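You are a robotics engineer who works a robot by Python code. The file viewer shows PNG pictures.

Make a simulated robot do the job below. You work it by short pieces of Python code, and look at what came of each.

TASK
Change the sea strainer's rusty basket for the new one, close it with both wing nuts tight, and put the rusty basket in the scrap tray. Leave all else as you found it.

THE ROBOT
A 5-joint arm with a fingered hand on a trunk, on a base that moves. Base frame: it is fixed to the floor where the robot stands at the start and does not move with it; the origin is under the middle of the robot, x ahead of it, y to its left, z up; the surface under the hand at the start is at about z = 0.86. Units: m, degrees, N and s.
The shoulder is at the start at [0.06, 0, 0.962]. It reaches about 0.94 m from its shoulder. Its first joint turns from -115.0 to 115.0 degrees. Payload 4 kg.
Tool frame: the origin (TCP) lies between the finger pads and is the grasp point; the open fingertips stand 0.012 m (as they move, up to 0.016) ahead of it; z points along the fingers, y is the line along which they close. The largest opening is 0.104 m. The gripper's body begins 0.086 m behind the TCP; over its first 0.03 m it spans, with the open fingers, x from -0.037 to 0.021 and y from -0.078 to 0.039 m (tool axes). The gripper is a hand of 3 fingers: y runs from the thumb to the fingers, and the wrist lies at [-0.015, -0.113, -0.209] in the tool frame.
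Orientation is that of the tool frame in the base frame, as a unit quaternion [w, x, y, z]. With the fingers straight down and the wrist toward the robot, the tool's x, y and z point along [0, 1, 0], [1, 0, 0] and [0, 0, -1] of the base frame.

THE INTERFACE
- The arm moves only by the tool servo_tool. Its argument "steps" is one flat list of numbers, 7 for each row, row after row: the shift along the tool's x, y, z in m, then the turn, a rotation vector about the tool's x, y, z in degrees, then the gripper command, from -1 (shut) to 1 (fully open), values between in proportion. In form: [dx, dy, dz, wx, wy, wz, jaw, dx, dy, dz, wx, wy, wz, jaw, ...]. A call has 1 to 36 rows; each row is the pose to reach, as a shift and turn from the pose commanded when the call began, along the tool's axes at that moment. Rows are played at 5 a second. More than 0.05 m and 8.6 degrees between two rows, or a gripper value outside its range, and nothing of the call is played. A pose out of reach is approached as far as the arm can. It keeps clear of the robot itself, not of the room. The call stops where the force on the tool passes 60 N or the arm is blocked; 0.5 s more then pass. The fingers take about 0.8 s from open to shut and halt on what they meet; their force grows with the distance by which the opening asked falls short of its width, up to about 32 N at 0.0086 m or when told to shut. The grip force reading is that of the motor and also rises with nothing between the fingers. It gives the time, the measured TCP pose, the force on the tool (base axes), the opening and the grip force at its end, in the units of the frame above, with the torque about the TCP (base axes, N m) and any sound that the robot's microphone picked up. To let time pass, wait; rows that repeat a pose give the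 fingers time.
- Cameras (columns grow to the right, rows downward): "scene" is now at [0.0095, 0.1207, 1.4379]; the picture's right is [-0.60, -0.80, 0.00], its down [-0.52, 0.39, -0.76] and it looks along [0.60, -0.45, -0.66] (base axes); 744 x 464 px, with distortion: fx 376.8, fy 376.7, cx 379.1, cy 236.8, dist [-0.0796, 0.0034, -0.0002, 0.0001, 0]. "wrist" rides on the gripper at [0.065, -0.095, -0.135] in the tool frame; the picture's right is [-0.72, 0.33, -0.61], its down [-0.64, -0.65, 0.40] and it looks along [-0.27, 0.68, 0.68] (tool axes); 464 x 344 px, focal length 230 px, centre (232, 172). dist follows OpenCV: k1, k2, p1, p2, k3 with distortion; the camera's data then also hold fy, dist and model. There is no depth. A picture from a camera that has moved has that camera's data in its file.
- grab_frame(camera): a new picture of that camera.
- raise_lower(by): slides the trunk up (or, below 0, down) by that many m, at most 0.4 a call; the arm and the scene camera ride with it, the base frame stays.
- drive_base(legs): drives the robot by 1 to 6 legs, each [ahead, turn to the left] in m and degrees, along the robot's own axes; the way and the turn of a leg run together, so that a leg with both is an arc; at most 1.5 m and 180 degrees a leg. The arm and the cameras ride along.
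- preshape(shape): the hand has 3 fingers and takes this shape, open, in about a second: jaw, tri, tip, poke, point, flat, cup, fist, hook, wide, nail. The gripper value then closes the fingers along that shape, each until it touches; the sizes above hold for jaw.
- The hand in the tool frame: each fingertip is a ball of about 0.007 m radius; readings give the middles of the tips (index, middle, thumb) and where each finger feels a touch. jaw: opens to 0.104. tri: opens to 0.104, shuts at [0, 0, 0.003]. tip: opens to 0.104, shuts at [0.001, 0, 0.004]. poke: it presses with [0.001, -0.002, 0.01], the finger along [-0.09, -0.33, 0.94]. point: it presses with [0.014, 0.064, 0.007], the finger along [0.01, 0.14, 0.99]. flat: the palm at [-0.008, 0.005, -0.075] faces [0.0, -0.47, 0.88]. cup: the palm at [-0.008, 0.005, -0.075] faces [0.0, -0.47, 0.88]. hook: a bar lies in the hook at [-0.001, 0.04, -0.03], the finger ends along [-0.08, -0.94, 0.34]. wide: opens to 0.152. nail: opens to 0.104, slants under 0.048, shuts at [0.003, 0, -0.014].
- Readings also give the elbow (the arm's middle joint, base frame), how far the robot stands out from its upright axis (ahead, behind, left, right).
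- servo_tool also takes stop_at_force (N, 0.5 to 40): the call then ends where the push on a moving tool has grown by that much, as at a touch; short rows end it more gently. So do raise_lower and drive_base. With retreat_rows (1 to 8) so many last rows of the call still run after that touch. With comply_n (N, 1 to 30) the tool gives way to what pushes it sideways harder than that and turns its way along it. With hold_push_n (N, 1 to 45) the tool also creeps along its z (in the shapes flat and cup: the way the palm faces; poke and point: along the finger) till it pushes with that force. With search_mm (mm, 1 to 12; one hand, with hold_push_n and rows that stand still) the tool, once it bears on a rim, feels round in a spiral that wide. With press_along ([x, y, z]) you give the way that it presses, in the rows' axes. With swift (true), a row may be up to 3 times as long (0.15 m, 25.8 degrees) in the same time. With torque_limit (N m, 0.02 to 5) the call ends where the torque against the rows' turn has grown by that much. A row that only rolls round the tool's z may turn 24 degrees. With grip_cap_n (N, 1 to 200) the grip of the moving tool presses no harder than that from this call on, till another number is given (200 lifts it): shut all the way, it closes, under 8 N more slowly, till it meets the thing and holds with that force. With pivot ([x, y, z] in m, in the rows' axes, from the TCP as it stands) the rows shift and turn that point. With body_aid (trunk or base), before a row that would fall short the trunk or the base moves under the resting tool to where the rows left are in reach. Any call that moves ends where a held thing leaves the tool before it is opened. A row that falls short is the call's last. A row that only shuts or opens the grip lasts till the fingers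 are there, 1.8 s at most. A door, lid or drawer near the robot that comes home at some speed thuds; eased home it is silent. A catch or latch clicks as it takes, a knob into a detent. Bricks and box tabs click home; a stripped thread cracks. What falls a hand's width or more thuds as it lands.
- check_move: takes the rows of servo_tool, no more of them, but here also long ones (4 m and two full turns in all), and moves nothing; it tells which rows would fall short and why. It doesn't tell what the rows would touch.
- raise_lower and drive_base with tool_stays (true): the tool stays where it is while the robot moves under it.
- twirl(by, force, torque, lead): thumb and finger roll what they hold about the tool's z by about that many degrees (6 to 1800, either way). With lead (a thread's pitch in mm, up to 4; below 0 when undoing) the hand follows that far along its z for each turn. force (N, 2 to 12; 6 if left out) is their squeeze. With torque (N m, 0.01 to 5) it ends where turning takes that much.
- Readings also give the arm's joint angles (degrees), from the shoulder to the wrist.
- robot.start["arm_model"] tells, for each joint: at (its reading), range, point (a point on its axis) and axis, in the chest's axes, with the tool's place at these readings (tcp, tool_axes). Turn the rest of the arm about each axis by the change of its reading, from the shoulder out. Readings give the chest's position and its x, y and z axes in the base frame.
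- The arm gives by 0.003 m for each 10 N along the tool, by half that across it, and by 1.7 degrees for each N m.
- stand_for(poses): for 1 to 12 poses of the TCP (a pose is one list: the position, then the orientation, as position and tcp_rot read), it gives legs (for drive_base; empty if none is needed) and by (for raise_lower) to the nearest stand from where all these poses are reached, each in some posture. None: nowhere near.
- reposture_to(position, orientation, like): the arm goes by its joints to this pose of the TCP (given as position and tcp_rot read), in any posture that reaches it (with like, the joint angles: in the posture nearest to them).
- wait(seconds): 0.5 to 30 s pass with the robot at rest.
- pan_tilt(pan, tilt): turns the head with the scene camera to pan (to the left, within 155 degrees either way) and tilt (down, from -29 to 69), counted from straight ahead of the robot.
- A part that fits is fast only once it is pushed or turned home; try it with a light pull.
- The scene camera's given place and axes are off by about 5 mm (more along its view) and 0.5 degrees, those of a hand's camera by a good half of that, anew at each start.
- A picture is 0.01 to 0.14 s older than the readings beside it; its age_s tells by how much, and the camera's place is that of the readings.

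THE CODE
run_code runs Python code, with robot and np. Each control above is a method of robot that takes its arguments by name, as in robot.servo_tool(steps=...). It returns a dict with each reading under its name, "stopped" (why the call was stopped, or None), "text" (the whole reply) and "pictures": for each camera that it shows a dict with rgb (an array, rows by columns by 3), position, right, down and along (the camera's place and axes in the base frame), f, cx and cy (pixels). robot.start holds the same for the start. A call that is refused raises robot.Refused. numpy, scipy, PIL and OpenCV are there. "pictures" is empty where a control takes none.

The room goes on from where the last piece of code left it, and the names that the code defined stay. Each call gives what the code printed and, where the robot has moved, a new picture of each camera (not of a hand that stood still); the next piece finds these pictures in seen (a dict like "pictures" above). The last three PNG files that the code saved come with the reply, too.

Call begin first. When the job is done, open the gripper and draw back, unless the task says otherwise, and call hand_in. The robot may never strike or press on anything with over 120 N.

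Request:
begin()

```text
The code runs in /workdir/runs/start0.
clock: 0.0
position: [0.5653, 0.367, 1.2022]
tcp_rot: [-0.001, 0.466, 0.885, 0.0]
ft_force: [0.2, 0.6, -0.7]
torque: [0.01, 0.01, 0.01]
grip_width: 0.1037
gripper_force: 0.0
shape: jaw
fingertips: [[0.0064, 0.058, 0.0034], [-0.0113, 0.0585, 0.0041], [0.0008, -0.0594, 0.0018]]
joint angles: [-34.6, 28.9, 0.0, 38.5, 0.0, 75.6, 0.2]
elbow: [0.2221, 0.1122, 1.243]
trunk travel left (down, up): [-0.475, 0.515]
robot x, y, heading: [0.002, -0.0003, 0.1]
stands out: [0.638, 0.286, 0.415, 0.326]
chest position: [0.0005, 0.0014, 0.9618]
chest axes: [[1.0, 0.0, 0.0], [0.0, 1.0, -0.0002], [0.0, 0.0002, 1.0]]
head pan, tilt: [-37.0, 41.0]
at 0 s; pictures: scene, wrist
```

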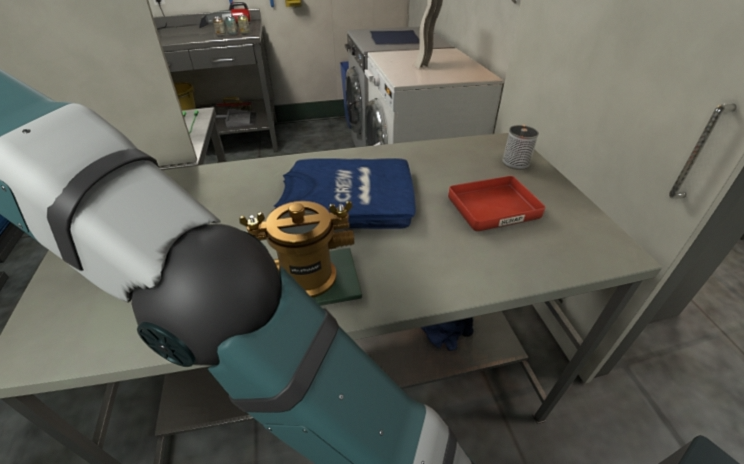

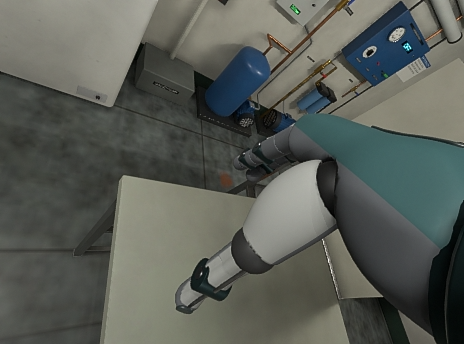

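```python
import json
for k,v in robot.start.items():
    if k!='pictures': print(k, v if k!='text' else '')
for c,p in robot.start['pictures'].items():
    print(c,{k:v for k,v in p.items() if k!='rgb'})
from PIL import Image
im=Image.fromarray(robot.start['pictures']['scene']['rgb'])
im.crop((220,170,400,320)).resize((1080,900),Image.LANCZOS).save('a.png')
im.crop((420,100,600,250)).resize((1080,900),Image.LANCZOS).save('b.png')
```

```text
stopped None
text 
clock 0.0
position [0.5653, 0.367, 1.2022]
tcp_rot [-0.001, 0.466, 0.885, 0.0]
ft_force [0.2, 0.6, -0.7]
torque [0.01, 0.01, 0.01]
grip_width 0.1037
gripper_force 0.0
shape jaw
fingertips [[0.0064, 0.058, 0.0034], [-0.0113, 0.0585, 0.0041], [0.0008, -0.0594, 0.0018]]
joint angles [-34.6, 28.9, 0.0, 38.5, 0.0, 75.6, 0.2]
elbow [0.2221, 0.1122, 1.243]
trunk travel left (down, up) [-0.475, 0.515]
robot x, y, heading [0.002, -0.0003, 0.1]
stands out [0.638, 0.286, 0.415, 0.326]
chest position [0.0005, 0.0014, 0.9618]
chest axes [[1.0, 0.0, 0.0], [0.0, 1.0, -0.0002], [0.0, 0.0002, 1.0]]
head pan, tilt [-37.0, 41.0]
arm_model {'at': [-34.57, 28.9, 0.0, 38.49, 0.0, 75.61, 0.16], 'range': [[-112.0, 112.0], [-18.0, 155.0], [0.0, 0.0], [2.0, 147.0], [0.0, 0.0], [-115.0, 115.0], [-172.0, 172.0]], 'point': [[0.06, -0.0001, -0.0999], [0.06, -0.0002, 0.0001], [0.1005, 0.0277, 0.0892], [0.2219, 0.1114, 0.2791], [0.2964, 0.1627, 0.3573], [0.4797, 0.289, 0.45], [0.5144, 0.3129, 0.3941]], 'axis': [[0.0, 0.0002, -1.0], [-0.5674, 0.8234, 0.0001], [0.0, 0.0, 0.0], [-0.5674, 0.8234, 0.0001], [0.0, 0.0, 0.0], [-0.5674, 0.8234, 0.0001], [0.4956, 0.3416, -0.7986]], 'slides': [False, False, False, False, False, False, False], 'tcp': [0.5645, 0.3659, 0.2408], 'tool_axes': [[-0.5656, 0.8247, 0.0018], [0.8247, 0.5656, 0.0001], [-0.0009, 0.0015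, -1.0]]}
scene {'position': array([0.0095, 0.1207, 1.4379]), 'right': array([-6.024e-01, -7.982e-01,  2.000e-04]), 'down': array([-0.5235,  0.3949, -0.755 ]), 'along': array([ 0.6026, -0.4549, -0.6557]), 'f': 376.8, 'cx': 379.1, 'cy': 236.8, 'fy': 376.7, 'dist': array([-0.0796,  0.0034, -0.0002,  0.0001,  0.    ]), 'model': 'radial', 'age_s': 0.028}
wrist {'position': array([0.4506, 0.3662, 1.3369]), 'right': array([ 0.6758, -0.409 ,  0.6133]), 'down': array([-0.1757, -0.8973, -0.4048]), 'along': array([ 0.7159,  0.1659, -0.6782]), 'f': 230.4, 'cx': 232.0, 'cy': 172.0, 'age_s': 0.047}
at 0 s; pictures: a.png, b.png
```

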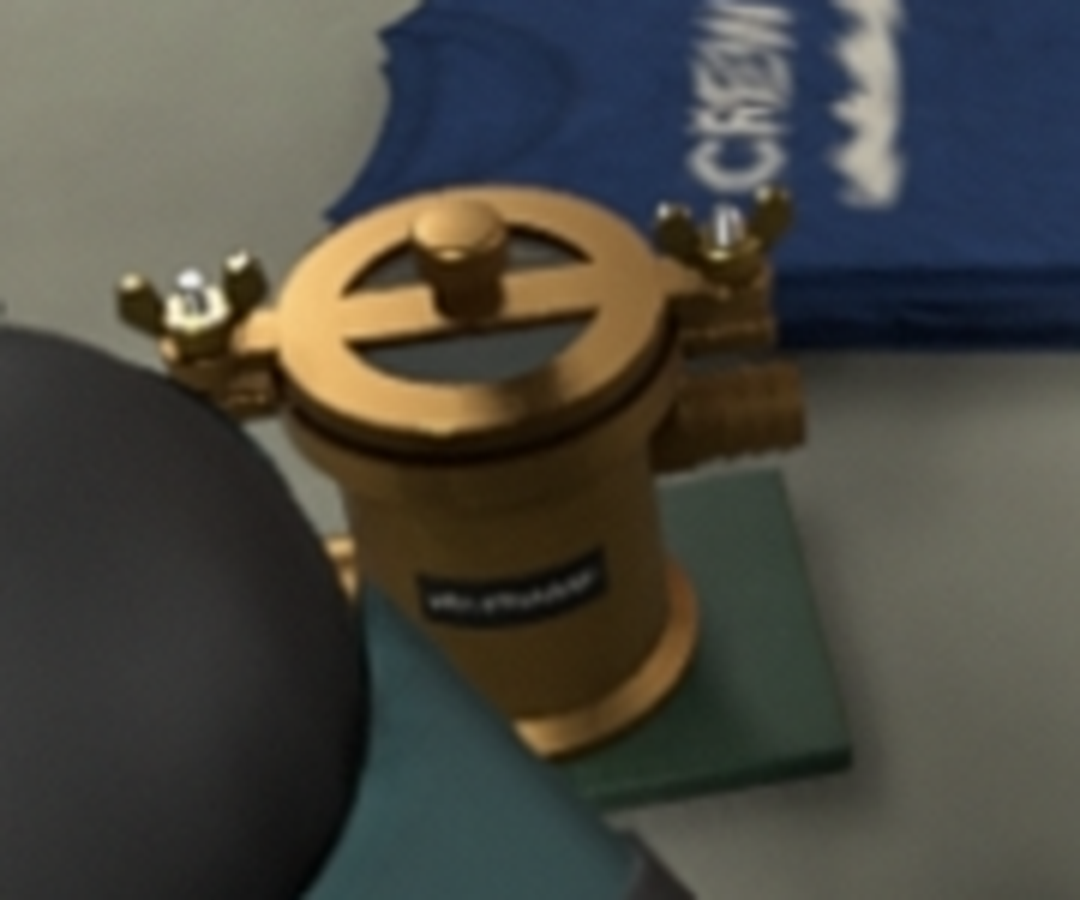

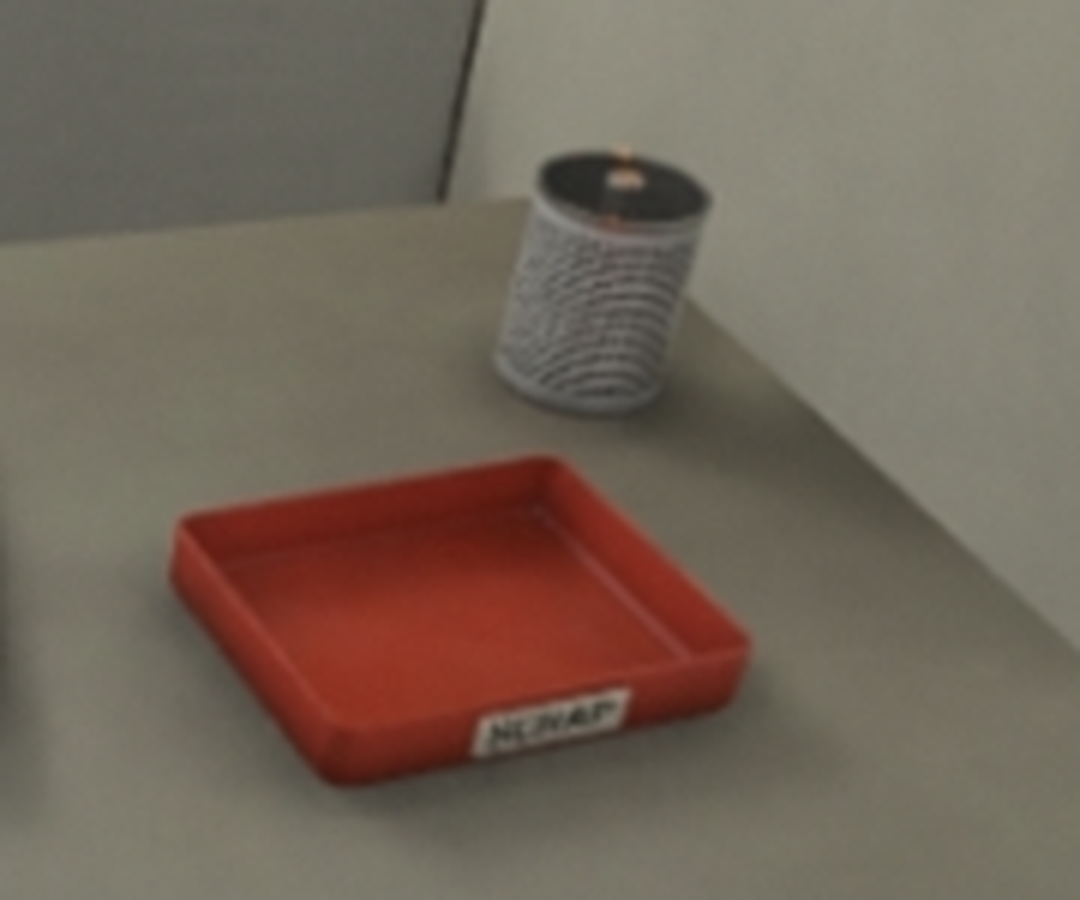

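```python
import cv2
from scipy.spatial.transform import Rotation as Rot
np.set_printoptions(precision=4,suppress=True,linewidth=160)
def ray(p,u,v):
    if 'dist' in p:
        K=np.array([[p['f'],0,p['cx']],[0,p.get('fy',p['f']),p['cy']],[0,0,1]])
        x,y=cv2.undistortPoints(np.array([[[u,v]]],float),K,np.array(p['dist']))[0,0]
    else:
        x,y=(u-p['cx'])/p['f'],(v-p['cy'])/p['f']
    d=np.array(p['right'])*x+np.array(p['down'])*y+np.array(p['along'])
    return np.array(p['position']),d/np.linalg.norm(d)
def onz(p,u,v,z):
    o,d=ray(p,u,v); return o+d*(z-o[2])/d[2]
def proj(p,X):
    X=np.atleast_2d(X)-np.array(p['position'])
    c=np.stack([X@p['right'],X@p['down'],X@p['along']],1)
    x=c[:,0]/c[:,2];y=c[:,1]/c[:,2]
    if 'dist' in p:
        k=p['dist'];r2=x*x+y*y;s=1+k[0]*r2+k[1]*r2*r2+k[4]*r2**3
        x,y=x*s+2*k[2]*x*y+k[3]*(r2+2*x*x),y*s+k[2]*(r2+2*y*y)+2*k[3]*x*y
    return np.stack([x*p['f']+p['cx'],y*p.get('fy',p['f'])+p['cy']],1)
def tri(obs):
    A=np.zeros((3,3));b=np.zeros(3)
    for p,u,v in obs:
        o,d=ray(p,u,v);M=np.eye(3)-np.outer(d,d);A+=M;b+=M@o
    X=np.linalg.solve(A,b)
    return X,[np.round(proj(p,X)[0]-[u,v],1) for p,u,v in obs]
def crop(p,box,s,name,gamma=1.0,pts=None,grid=10):
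    from PIL import ImageDraw
    a=p['rgb']
    if gamma!=1: a=(255*(a/255.)**gamma).astype(np.uint8)
    im=Image.fromarray(a).crop(box); im=im.resize((im.width*s,im.height*s),Image.BICUBIC)
    d=ImageDraw.Draw(im)
    if grid:
        for u in range((box[0]//grid+1)*grid,box[2],grid):
            x=(u-box[0]+.5)*s; d.line([x,0,x,8],fill='yellow'); d.text((x-8,9),str(u),fill='yellow')
        for v in range((box[1]//grid+1)*grid,box[3],grid):
            y=(v-box[1]+.5)*s; d.line([0,y,8,y],fill='yellow'); d.text((9,y-5),str(v),fill='yellow')
    if pts is not None:
        for u,v in proj(p,pts):
            x=(u-box[0]+.5)*s;y=(v-box[1]+.5)*s
            d.ellipse([x-1.5,y-1.5,x+1.5,y+1.5],fill='cyan')
    im.save(name)
S0=robot.start['pictures']['scene']
for n,(u,v,z) in dict(fr=(662,268,.86),fl=(0,389,.86),br=(510,133,.86),tray=(496,208,.86),basket=(516,163,.86),plate=(361,297,.86),base=(311,280,.87),knob=(296,208,1.03),nutL=(252,221,1.01),nutR=(341,211,1.01)).items():
    print(n,onz(S0,u,v,z))
```

```text
fr [ 0.0748 -0.7208  0.86  ]
fl [0.6146 0.4842 0.86  ]
br [ 0.7074 -0.9813  0.86  ]
tray [ 0.4491 -0.5902  0.86  ]
basket [ 0.5634 -0.8248  0.86  ]
plate [ 0.4171 -0.1421  0.86  ]
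base [ 0.5078 -0.0817  0.87  ]
knob [ 0.5392 -0.0897  1.03  ]
nutL [ 0.5787 -0.0164  1.01  ]
nutR [ 0.5051 -0.1635  1.01  ]
at 0 s; pictures: none, as the robot has not moved
```

```python
ims=[]
views={}
for pan,tilt in [(-90,50),(-150,55),(30,50),(100,55)]:
    r=robot.pan_tilt(pan=pan,tilt=tilt)
    p=robot.grab_frame(camera='scene')['pictures']['scene']; views[(pan,tilt)]=p
    ims.append(p['rgb']); print(pan,tilt,p['position'])
Image.fromarray(np.vstack([np.hstack(ims[:2]),np.hstack(ims[2:])])).save('a.png')
r=robot.pan_tilt(pan=-25,tilt=45)
print(r['text'])
```

```text
-90 50 [-0.0599  0.0938  1.4248]
-150 55 [-0.1242  0.136   1.4181]
30 50 [0.0086 0.2128 1.4247]
100 55 [-0.0729  0.2462  1.4181]
clock: 10.7
position: [0.5653, 0.3671, 1.2021]
tcp_rot: [-0.001, 0.466, 0.885, 0.0]
ft_force: [-0.4, -0.1, 0.2]
torque: [-0.01, 0.01, 0.04]
grip_width: 0.1037
gripper_force: 0.1
shape: jaw
fingertips: [[0.0064, 0.058, 0.0034], [-0.0113, 0.0585, 0.0041], [0.0008, -0.0594, 0.0018]]
joint angles: [-34.6, 28.9, 0.0, 38.5, 0.0, 75.6, 0.2]
elbow: [0.2221, 0.1122, 1.243]
trunk travel left (down, up): [-0.475, 0.515]
robot x, y, heading: [0.002, -0.0003, 0.1]
stands out: [0.638, 0.286, 0.415, 0.326]
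chest position: [0.0005, 0.0014, 0.9618]
chest axes: [[1.0, 0.0, 0.0], [0.0, 1.0, -0.0002], [0.0, 0.0002, 1.0]]
head pan, tilt: [-25.0, 45.0]
at 11 s; pictures: scene, wrist, a.png
```

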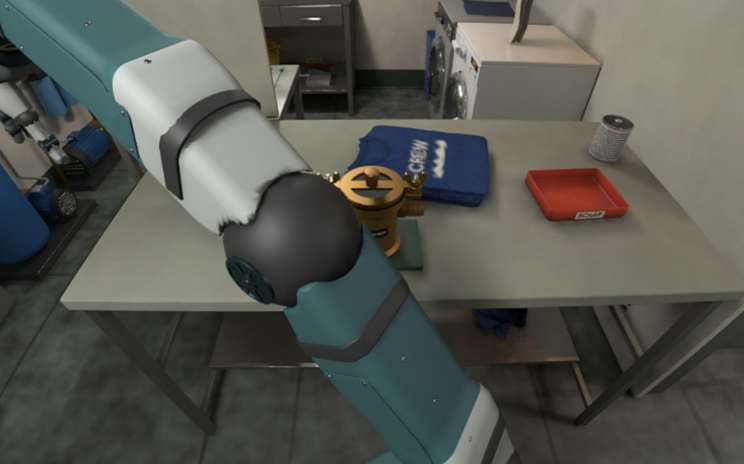

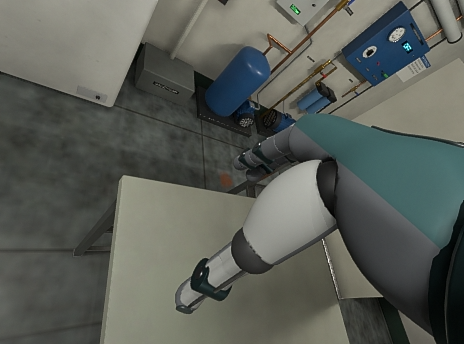

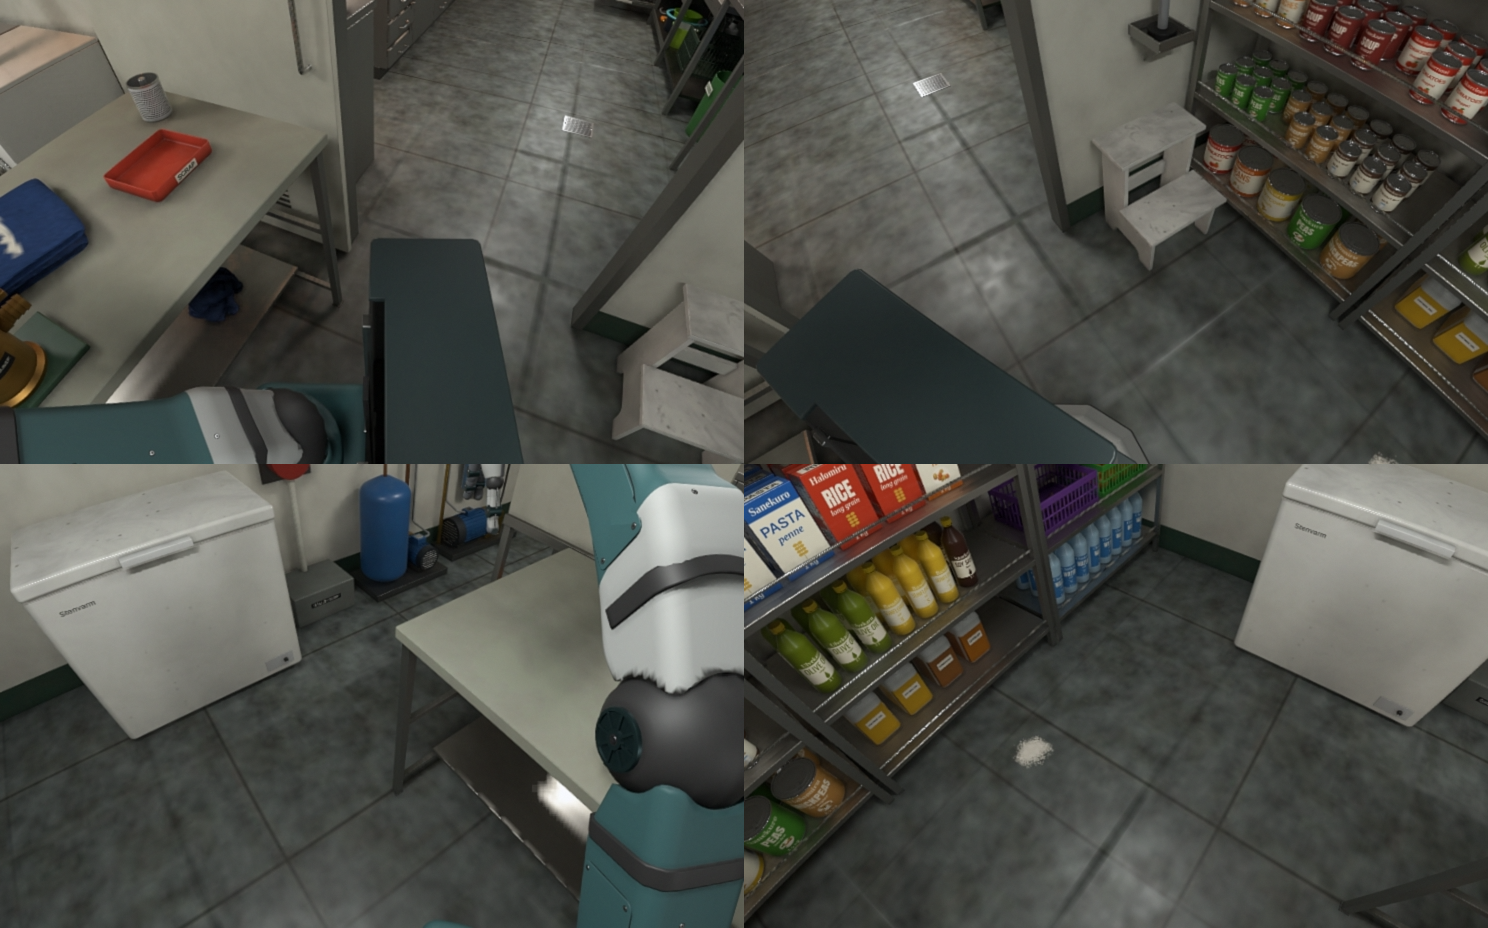

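```python
AM=robot.start['arm_model']
ST={'r':robot.start}
def q2R(q): return Rot.from_quat([q[1],q[2],q[3],q[0]]).as_matrix()
def R2q(R):
    q=Rot.from_matrix(R).as_quat(); return [float(q[3]),float(q[0]),float(q[1]),float(q[2])]
TA=np.array(AM['tool_axes']).T
W_T=TA.T@(np.array(AM['point'][5])-AM['tcp']); A_T=TA.T@np.array(AM['axis'][6]); A_T/=np.linalg.norm(A_T)
print(W_T,A_T)
R0=np.array([[0,1,0],[1,0,0],[0,0,-1.]]).T
def upd(r):
    ST['r']=r; return r
def cur():
    r=ST['r']; return np.array(r['position']),q2R(r['tcp_rot'])
def axis_xy():
    r=ST['r']; return (np.array(r['chest position'])+0.06*np.array(r['chest axes'][0]))[:2]
def Rz(a): return Rot.from_euler('z',a,degrees=True).as_matrix()
def orient(P,pitch=0,roll=0):
    # pitch>0: fingers point outward (away from the robot)
    Rl=Rot.from_euler('y',-pitch,degrees=True).as_matrix()@R0@Rot.from_rotvec(A_T*np.radians(roll)).as_matrix()
    w=Rl@W_T; d=np.array(P[:2])-axis_xy()
    psi=np.degrees(np.arctan2(d[1],d[0])+np.arcsin(w[1]/np.linalg.norm(d)))
    return Rz(psi)@Rl
ST.update(pitch=0.,roll=0.,jaw=1.)
def show(r,full=False):
    ks=['clock','position','ft_force','torque','grip_width','gripper_force']
    print('stopped:',r.get('stopped'),{k:r.get(k) for k in ks})
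    base=set(robot.start.keys())
    ex={k:v for k,v in r.items() if k not in base}
    if ex: print('   ',ex)
    if full: print(r['text'])
def rows_for(poses,jaws):
    P0,Rc=cur(); out=[]
    for (P,R),j in zip(poses,jaws):
        out+=list(Rc.T@(P-P0))+list(np.degrees(Rot.from_matrix(Rc.T@R).as_rotvec()))+[j]
    return [float(x) for x in out]
def go(P,pitch=None,roll=None,jaw=None,step=0.03,astep=6,hold=0,quiet=False,check=False,**kw):
    P=np.array(P,float);P0,Rc=cur()
    p0,r0=ST['pitch'],ST['roll']
    p1=p0 if pitch is None else pitch; r1=r0 if roll is None else roll
    j=ST['jaw'] if jaw is None else jaw
    ang=np.degrees(Rot.from_matrix(Rc.T@orient(P,p1,r1)).magnitude())
    n=int(max(1,np.ceil(np.linalg.norm(P-P0)/step),np.ceil(max(ang,abs(p1-p0),abs(r1-r0))/astep)))
    poses=[]
    for i in range(1,n+1):
        t=i/n;Q=P0+(P-P0)*t
        poses.append((Q,orient(Q,p0+(p1-p0)*t,r0+(r1-r0)*t)))
    poses+=[poses[-1]]*hold
    if check:
        print(robot.check_move(steps=rows_for(poses[:36],[j]*36))['text']); return
    while poses:
        ch,poses=poses[:36],poses[36:]
        r=upd(robot.servo_tool(steps=rows_for(ch,[j]*len(ch)),**kw))
        if r.get('stopped'): break
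    ST.update(pitch=p1,roll=r1,jaw=j)
    if not quiet: show(r)
    return r
def pic(c): return robot.grab_frame(camera=c)['pictures'][c]
upd(r)
print(orient(cur()[0]),cur()[1])
r=upd(robot.raise_lower(by=0.1)); show(r)
go([0.50,-0.09,1.2],check=True)
r=go([0.55,0.1,1.25]); r=go([0.50,-0.09,1.15]); print(r['text'])
```

```text
[-0.0151 -0.1134 -0.2092] [-0.      0.6018  0.7986]
[[-0.5669  0.8238  0.    ]
 [ 0.8238  0.5669  0.    ]
 [ 0.      0.     -1.    ]] [[-0.5659  0.8245 -0.0018]
 [ 0.8245  0.5659  0.0009]
 [ 0.0018 -0.0009 -1.    ]]
stopped: None {'clock': 12.4, 'position': [0.5651, 0.3671, 1.3015], 'ft_force': [-0.5, -0.3, 0.1], 'torque': [0.0, 0.0, 0.0], 'grip_width': 0.1037, 'gripper_force': 0.0}
every row is in reach
fingertips at the last pose, as now bent (base frame): [[0.557, -0.099, 1.197], [0.554, -0.115, 1.196], [0.442, -0.077, 1.198]]
stopped: None {'clock': 15.4, 'position': [0.5506, 0.0987, 1.251], 'ft_force': [-0.7, 0.3, -0.2], 'torque': [0.0, 0.04, 0.0], 'grip_width': 0.1037, 'gripper_force': 0.0}
    {"joints allow a turn about the tool's z of": [0.0, 0.0]}
stopped: None {'clock': 17.5, 'position': [0.4994, -0.0894, 1.1502], 'ft_force': [0.5, -0.4, -1.6], 'torque': [-0.04, -0.02, -0.01], 'grip_width': 0.1037, 'gripper_force': 0.0}
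    {"joints allow a turn about the tool's z of": [0.0, 0.0]}
clock: 17.5
position: [0.4994, -0.0894, 1.1502]
tcp_rot: [0.0, 0.785, 0.62, 0.0]
ft_force: [0.5, -0.4, -1.6]
torque: [-0.04, -0.02, -0.01]
grip_width: 0.1037
gripper_force: 0.0
shape: jaw
fingertips: [[0.0064, 0.058, 0.0034], [-0.0113, 0.0585, 0.0041], [0.0008, -0.0594, 0.0018]]
joint angles: [13.5, -9.5, 0.0, 112.5, 0.0, 40.0, 0.0]
elbow: [0.0414, 0.0022, 1.4045]
joints allow a turn about the tool's z of: [0.0, 0.0]
trunk travel left (down, up): [-0.575, 0.415]
robot x, y, heading: [0.002, -0.0003, 0.1]
stands out: [0.573, 0.286, 0.326, 0.326]
chest position: [0.0008, 0.0012, 1.0614]
chest axes: [[1.0, 0.0, -0.0001], [0.0, 1.0, -0.0002], [0.0001, 0.0002, 1.0]]
head pan, tilt: [-25.0, 45.0]
at 17 s; pictures: scene, wrist
```

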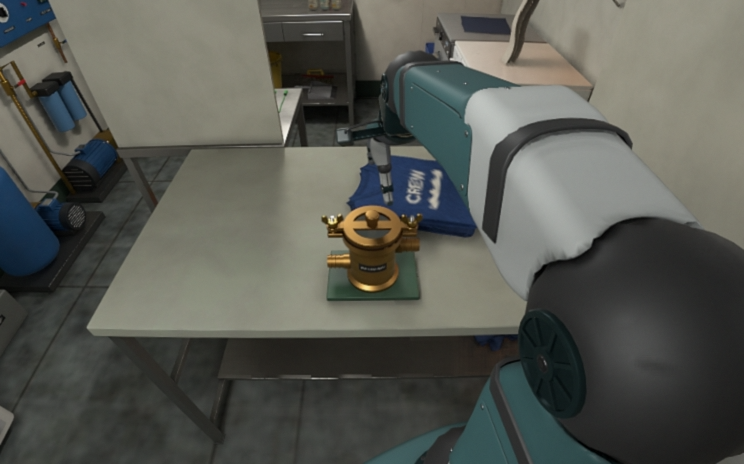

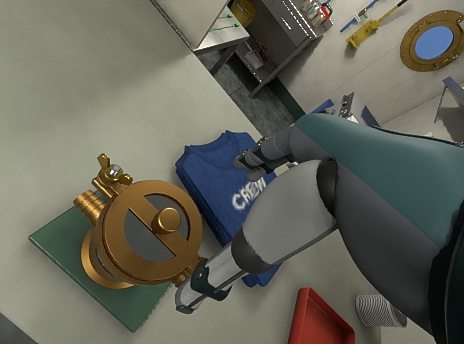

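```python
S1=seen['scene'];W1=seen['wrist']
crop(S1,(310,190,435,305),8,'a.png',0.8)
crop(W1,(60,140,230,310),6,'b.png',0.8)
```

```text
at 17 s; pictures: a.png, b.png
```

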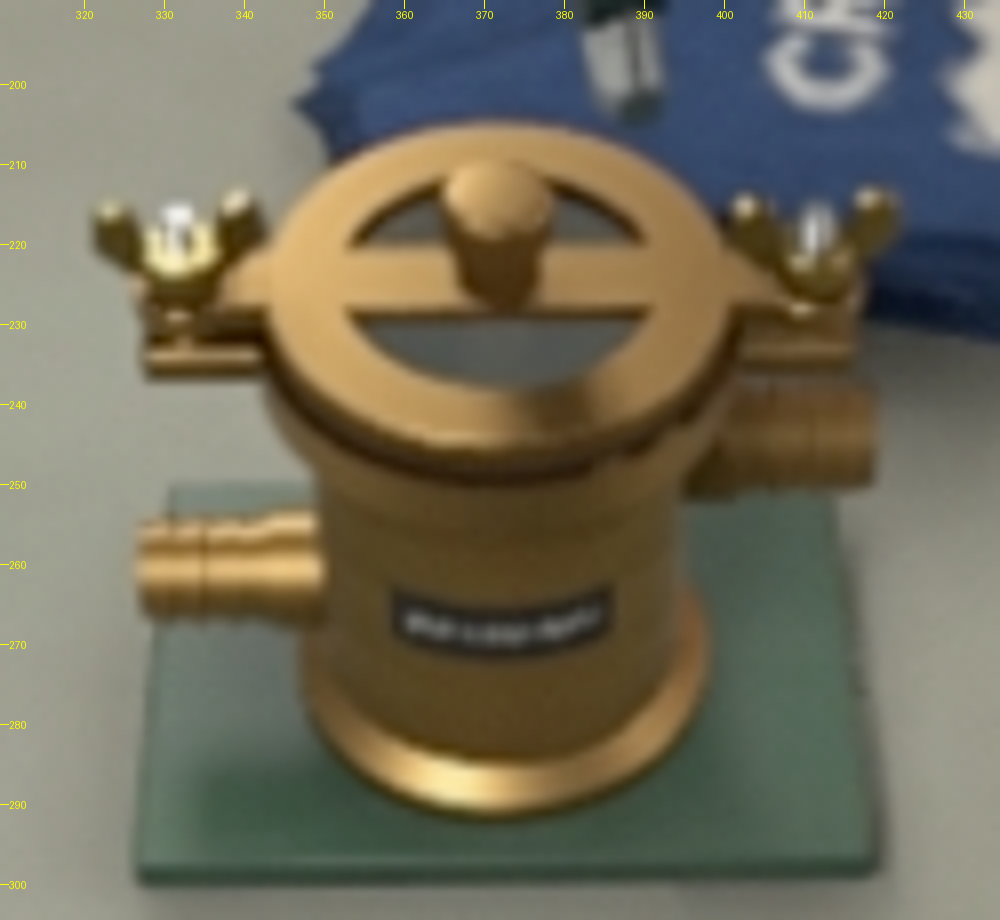

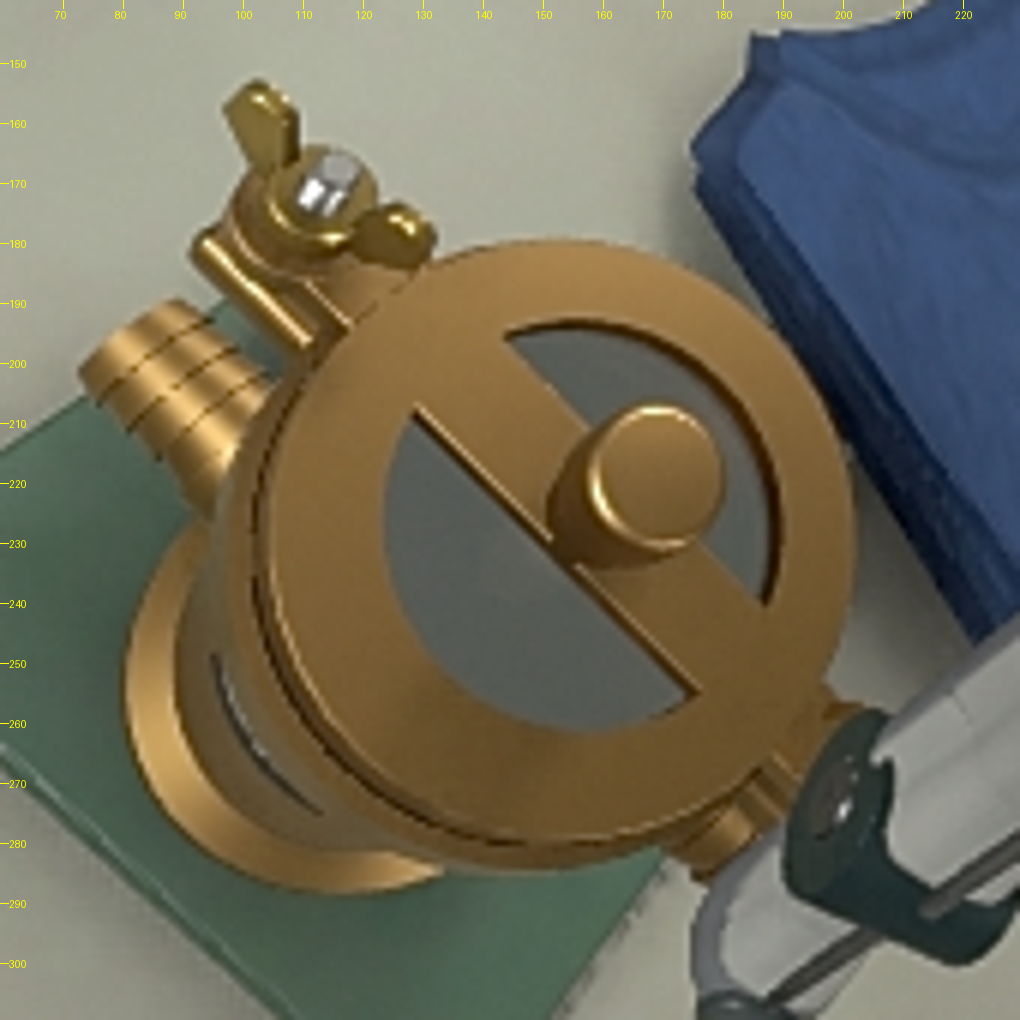

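```python
def c2(u,v,box,s): return box[0]+u/s-.5, box[1]+v/s-.5
print('knob',tri([(S1,*c2(497,195,(310,190),8)),(W1,*c2(657,477,(60,140),6)),(S0,*c2(458,228,(220,170),6))]))
print('studL',tri([(S1,*c2(178,212,(310,190),8)),(W1,*c2(340,167,(60,140),6)),(S0,*c2(190,277,(220,170),6))]))
r=go([0.52,-0.04,1.10]); W2=pic('wrist')
r=go([0.56,0.03,1.08]); W3=pic('wrist')
crop(W2,(0,100,300,344),4,'a.png',0.8,grid=20)
crop(W3,(0,100,300,344),4,'b.png',0.8,grid=20)
```

```text
knob (array([ 0.529 , -0.0851,  1.0377]), [array([-0.3, -0.6]), array([0.5, 0.6]), array([-0.1,  0.7])])
studL (array([ 0.5588, -0.0111,  1.0361]), [array([-0.7, -0.6]), array([1.5, 2.2]), array([-0.8,  0.5])])
stopped: None {'clock': 19.3, 'position': [0.5204, -0.041, 1.0998], 'ft_force': [0.5, 0.2, -0.3], 'torque': [0.02, 0.0, -0.05], 'grip_width': 0.1037, 'gripper_force': 0.1}
    {"joints allow a turn about the tool's z of": [0.0, 0.0]}
stopped: None {'clock': 20.5, 'position': [0.5574, 0.0297, 1.0812], 'ft_force': [0.0, 0.8, -1.1], 'torque': [-0.01, 0.01, 0.0], 'grip_width': 0.1037, 'gripper_force': 0.0}
    {"joints allow a turn about the tool's z of": [0.0, 0.0]}
at 21 s; pictures: scene, wrist, a.png, b.png
```

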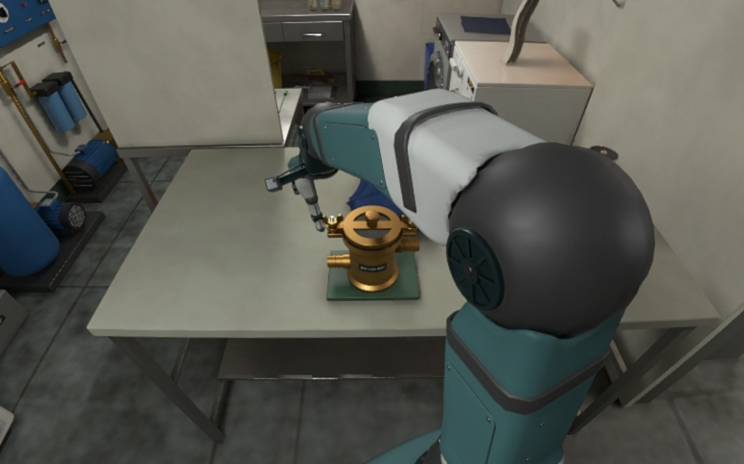

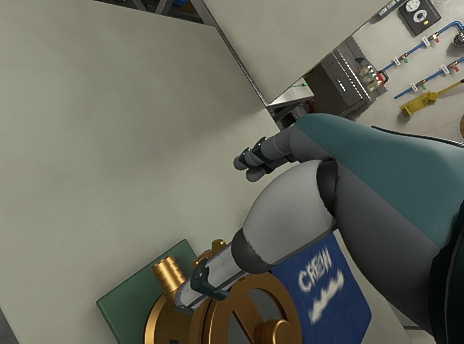

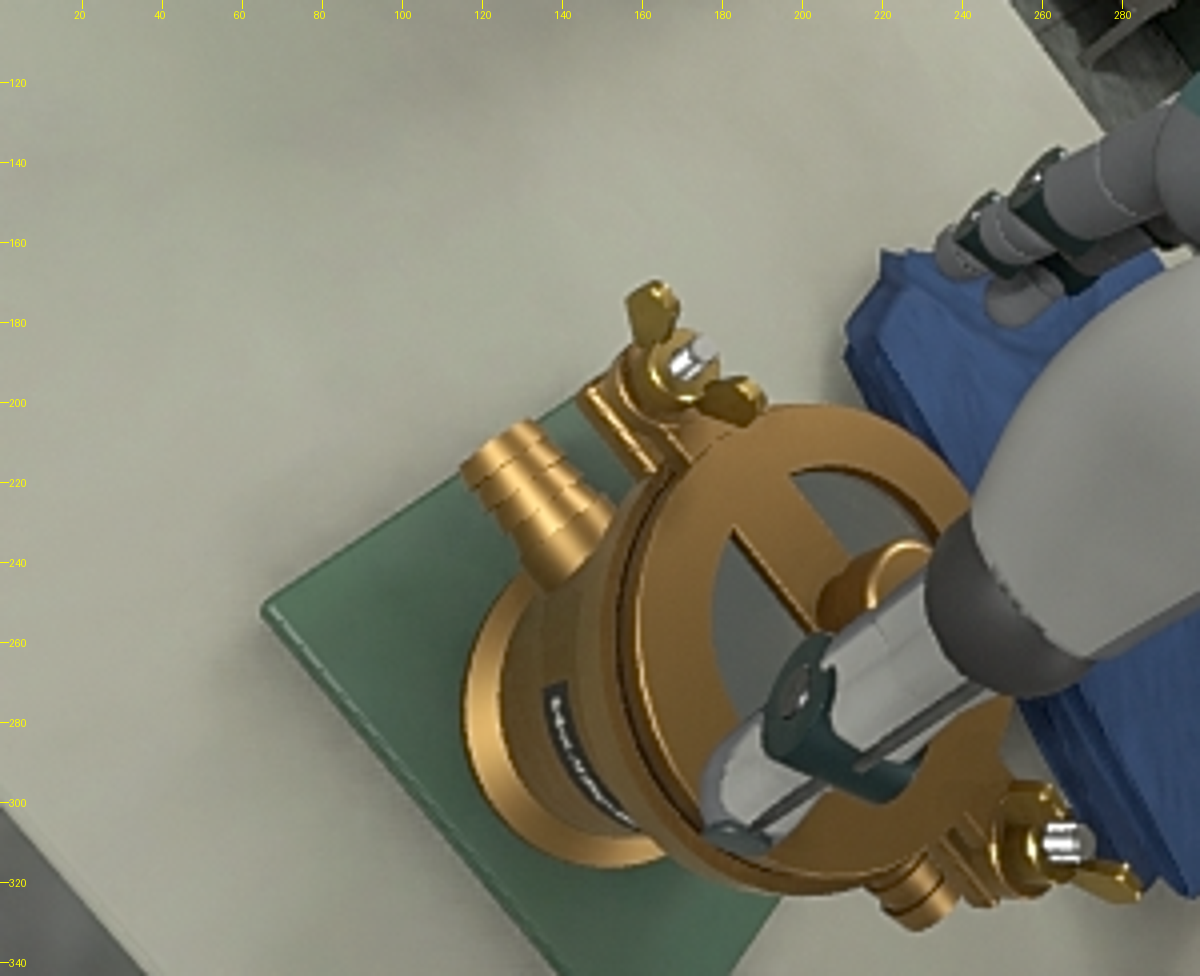

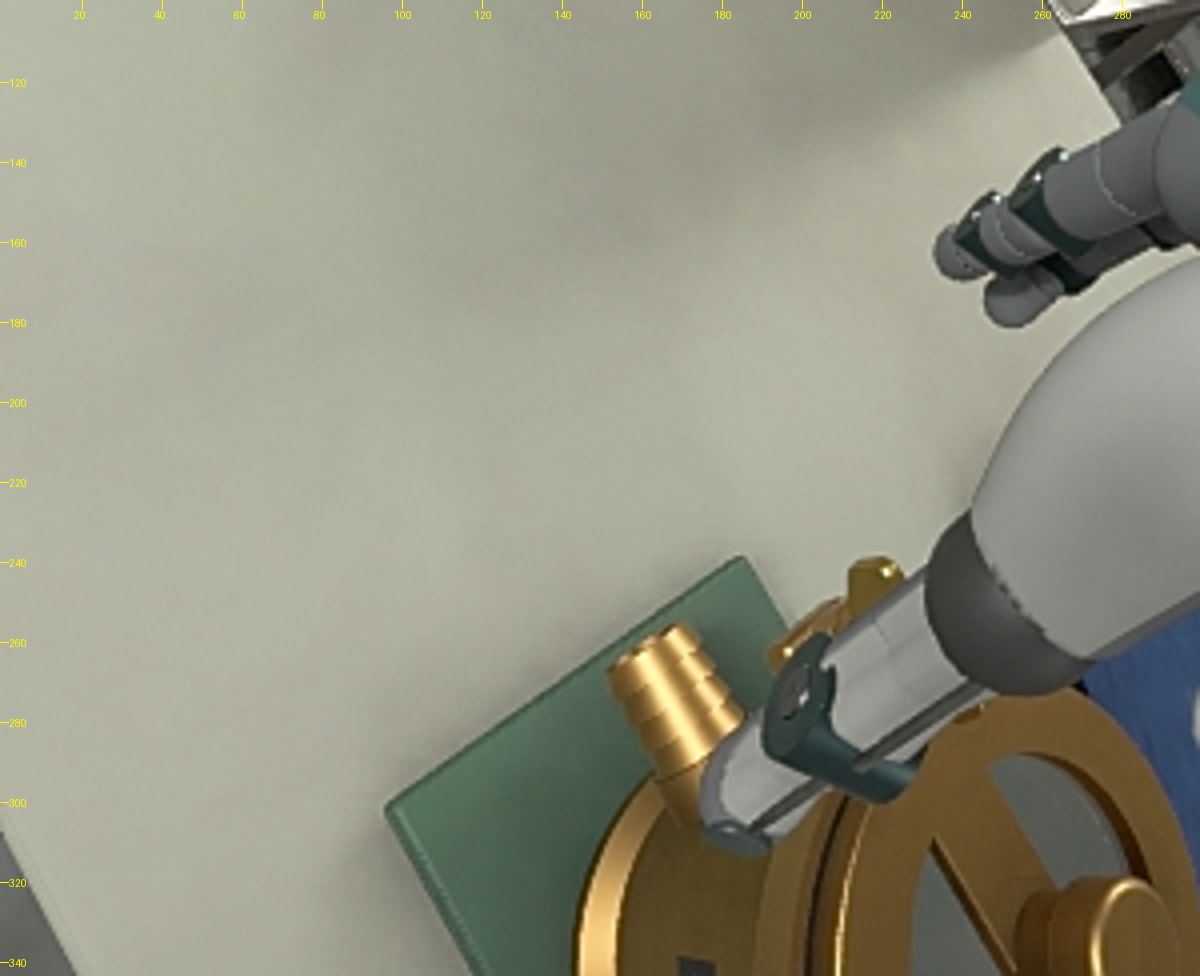

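```python
r=go([0.52,-0.05,1.13],jaw=-0.9,quiet=True)
r=go([0.45,-0.25,1.12],quiet=True); W4=pic('wrist')
r=go([0.45,-0.25,1.00],stop_at_force=8); W5=pic('wrist')
crop(W4,(0,0,464,344),2,'a.png',0.8,grid=20)
crop(W5,(0,0,464,344),3,'b.png',0.8,grid=20)
```

```text
stopped: None {'clock': 29.5, 'position': [0.45, -0.2518, 1.0013], 'ft_force': [-0.1, 0.3, 1.2], 'torque': [0.0, -0.01, 0.0], 'grip_width': 0.0055, 'gripper_force': 0.0}
    {"joints allow a turn about the tool's z of": [0.0, 0.0]}
at 30 s; pictures: scene, wrist, a.png, b.png
```

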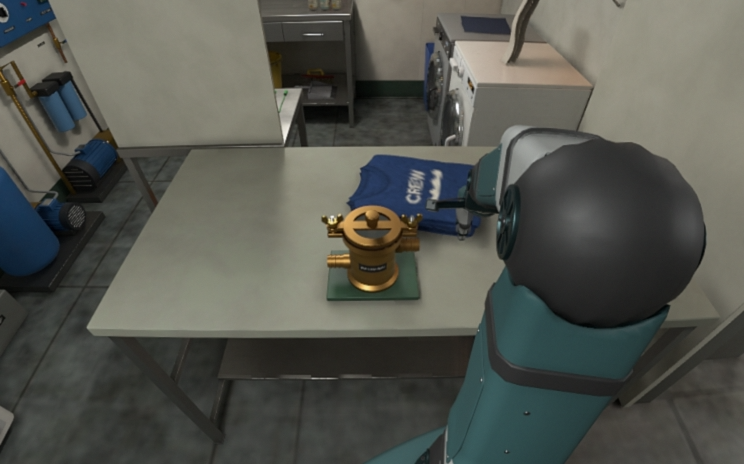

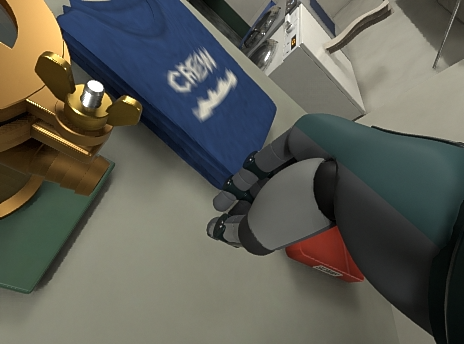

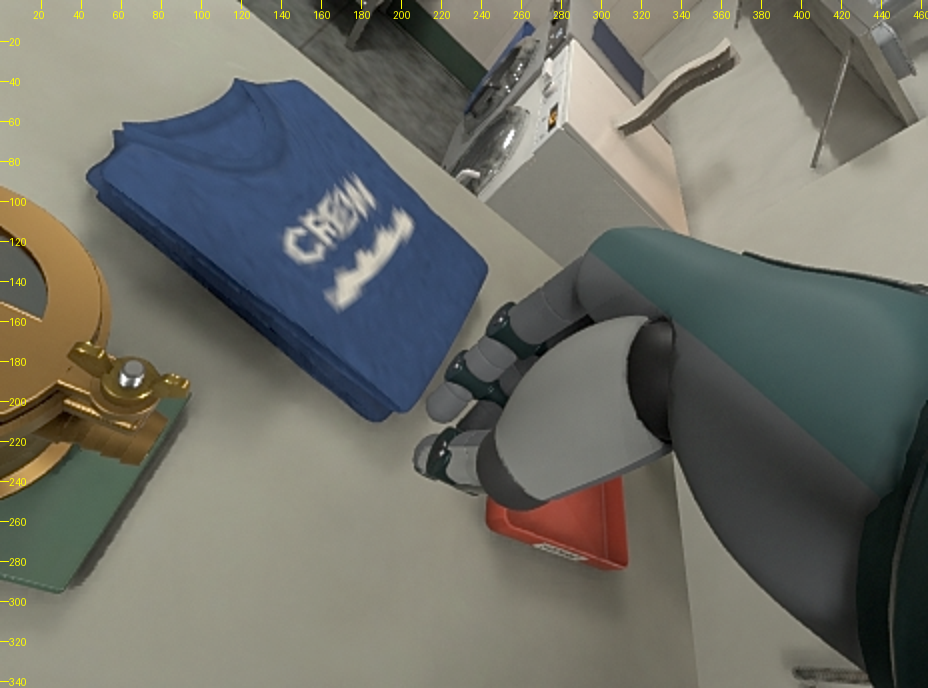

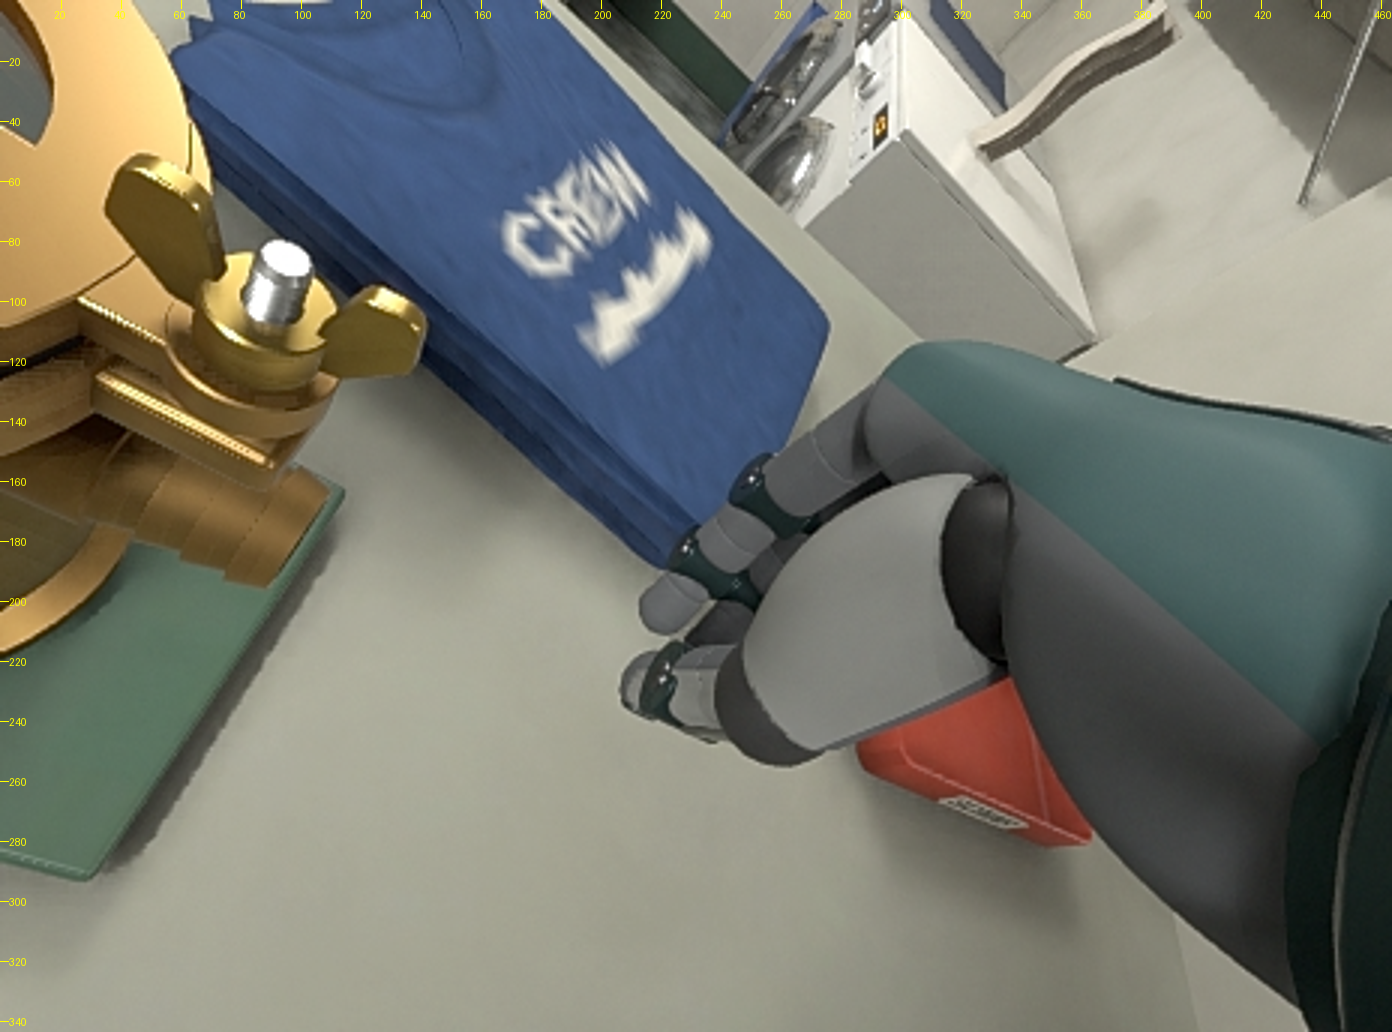

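```python
def wp():
    r=upd(robot.grab_frame(camera='wrist')) if False else robot.grab_frame(camera='wrist')
    p=r['pictures']['wrist']; p['tcp']=cur(); return p
rr=robot.grab_frame(camera='wrist'); print(rr.keys())
r=go([0.44,-0.235,0.945],stop_at_force=8,hold=2); W6=wp()
crop(W6,(0,0,260,200),5,'a.png',0.8,grid=20)
```

```text
dict_keys(['stopped', 'text', 'taken', 'pictures'])
stopped: None {'clock': 32.5, 'position': [0.4388, -0.2326, 0.9432], 'ft_force': [-0.6, 0.4, 0.0], 'torque': [0.0, -0.01, -0.01], 'grip_width': 0.0055, 'gripper_force': 0.1}
    {'mean force': [-0.21, 0.02, -0.61], "joints allow a turn about the tool's z of": [0.0, 0.0]}
at 32 s; pictures: scene, wrist, a.png
```

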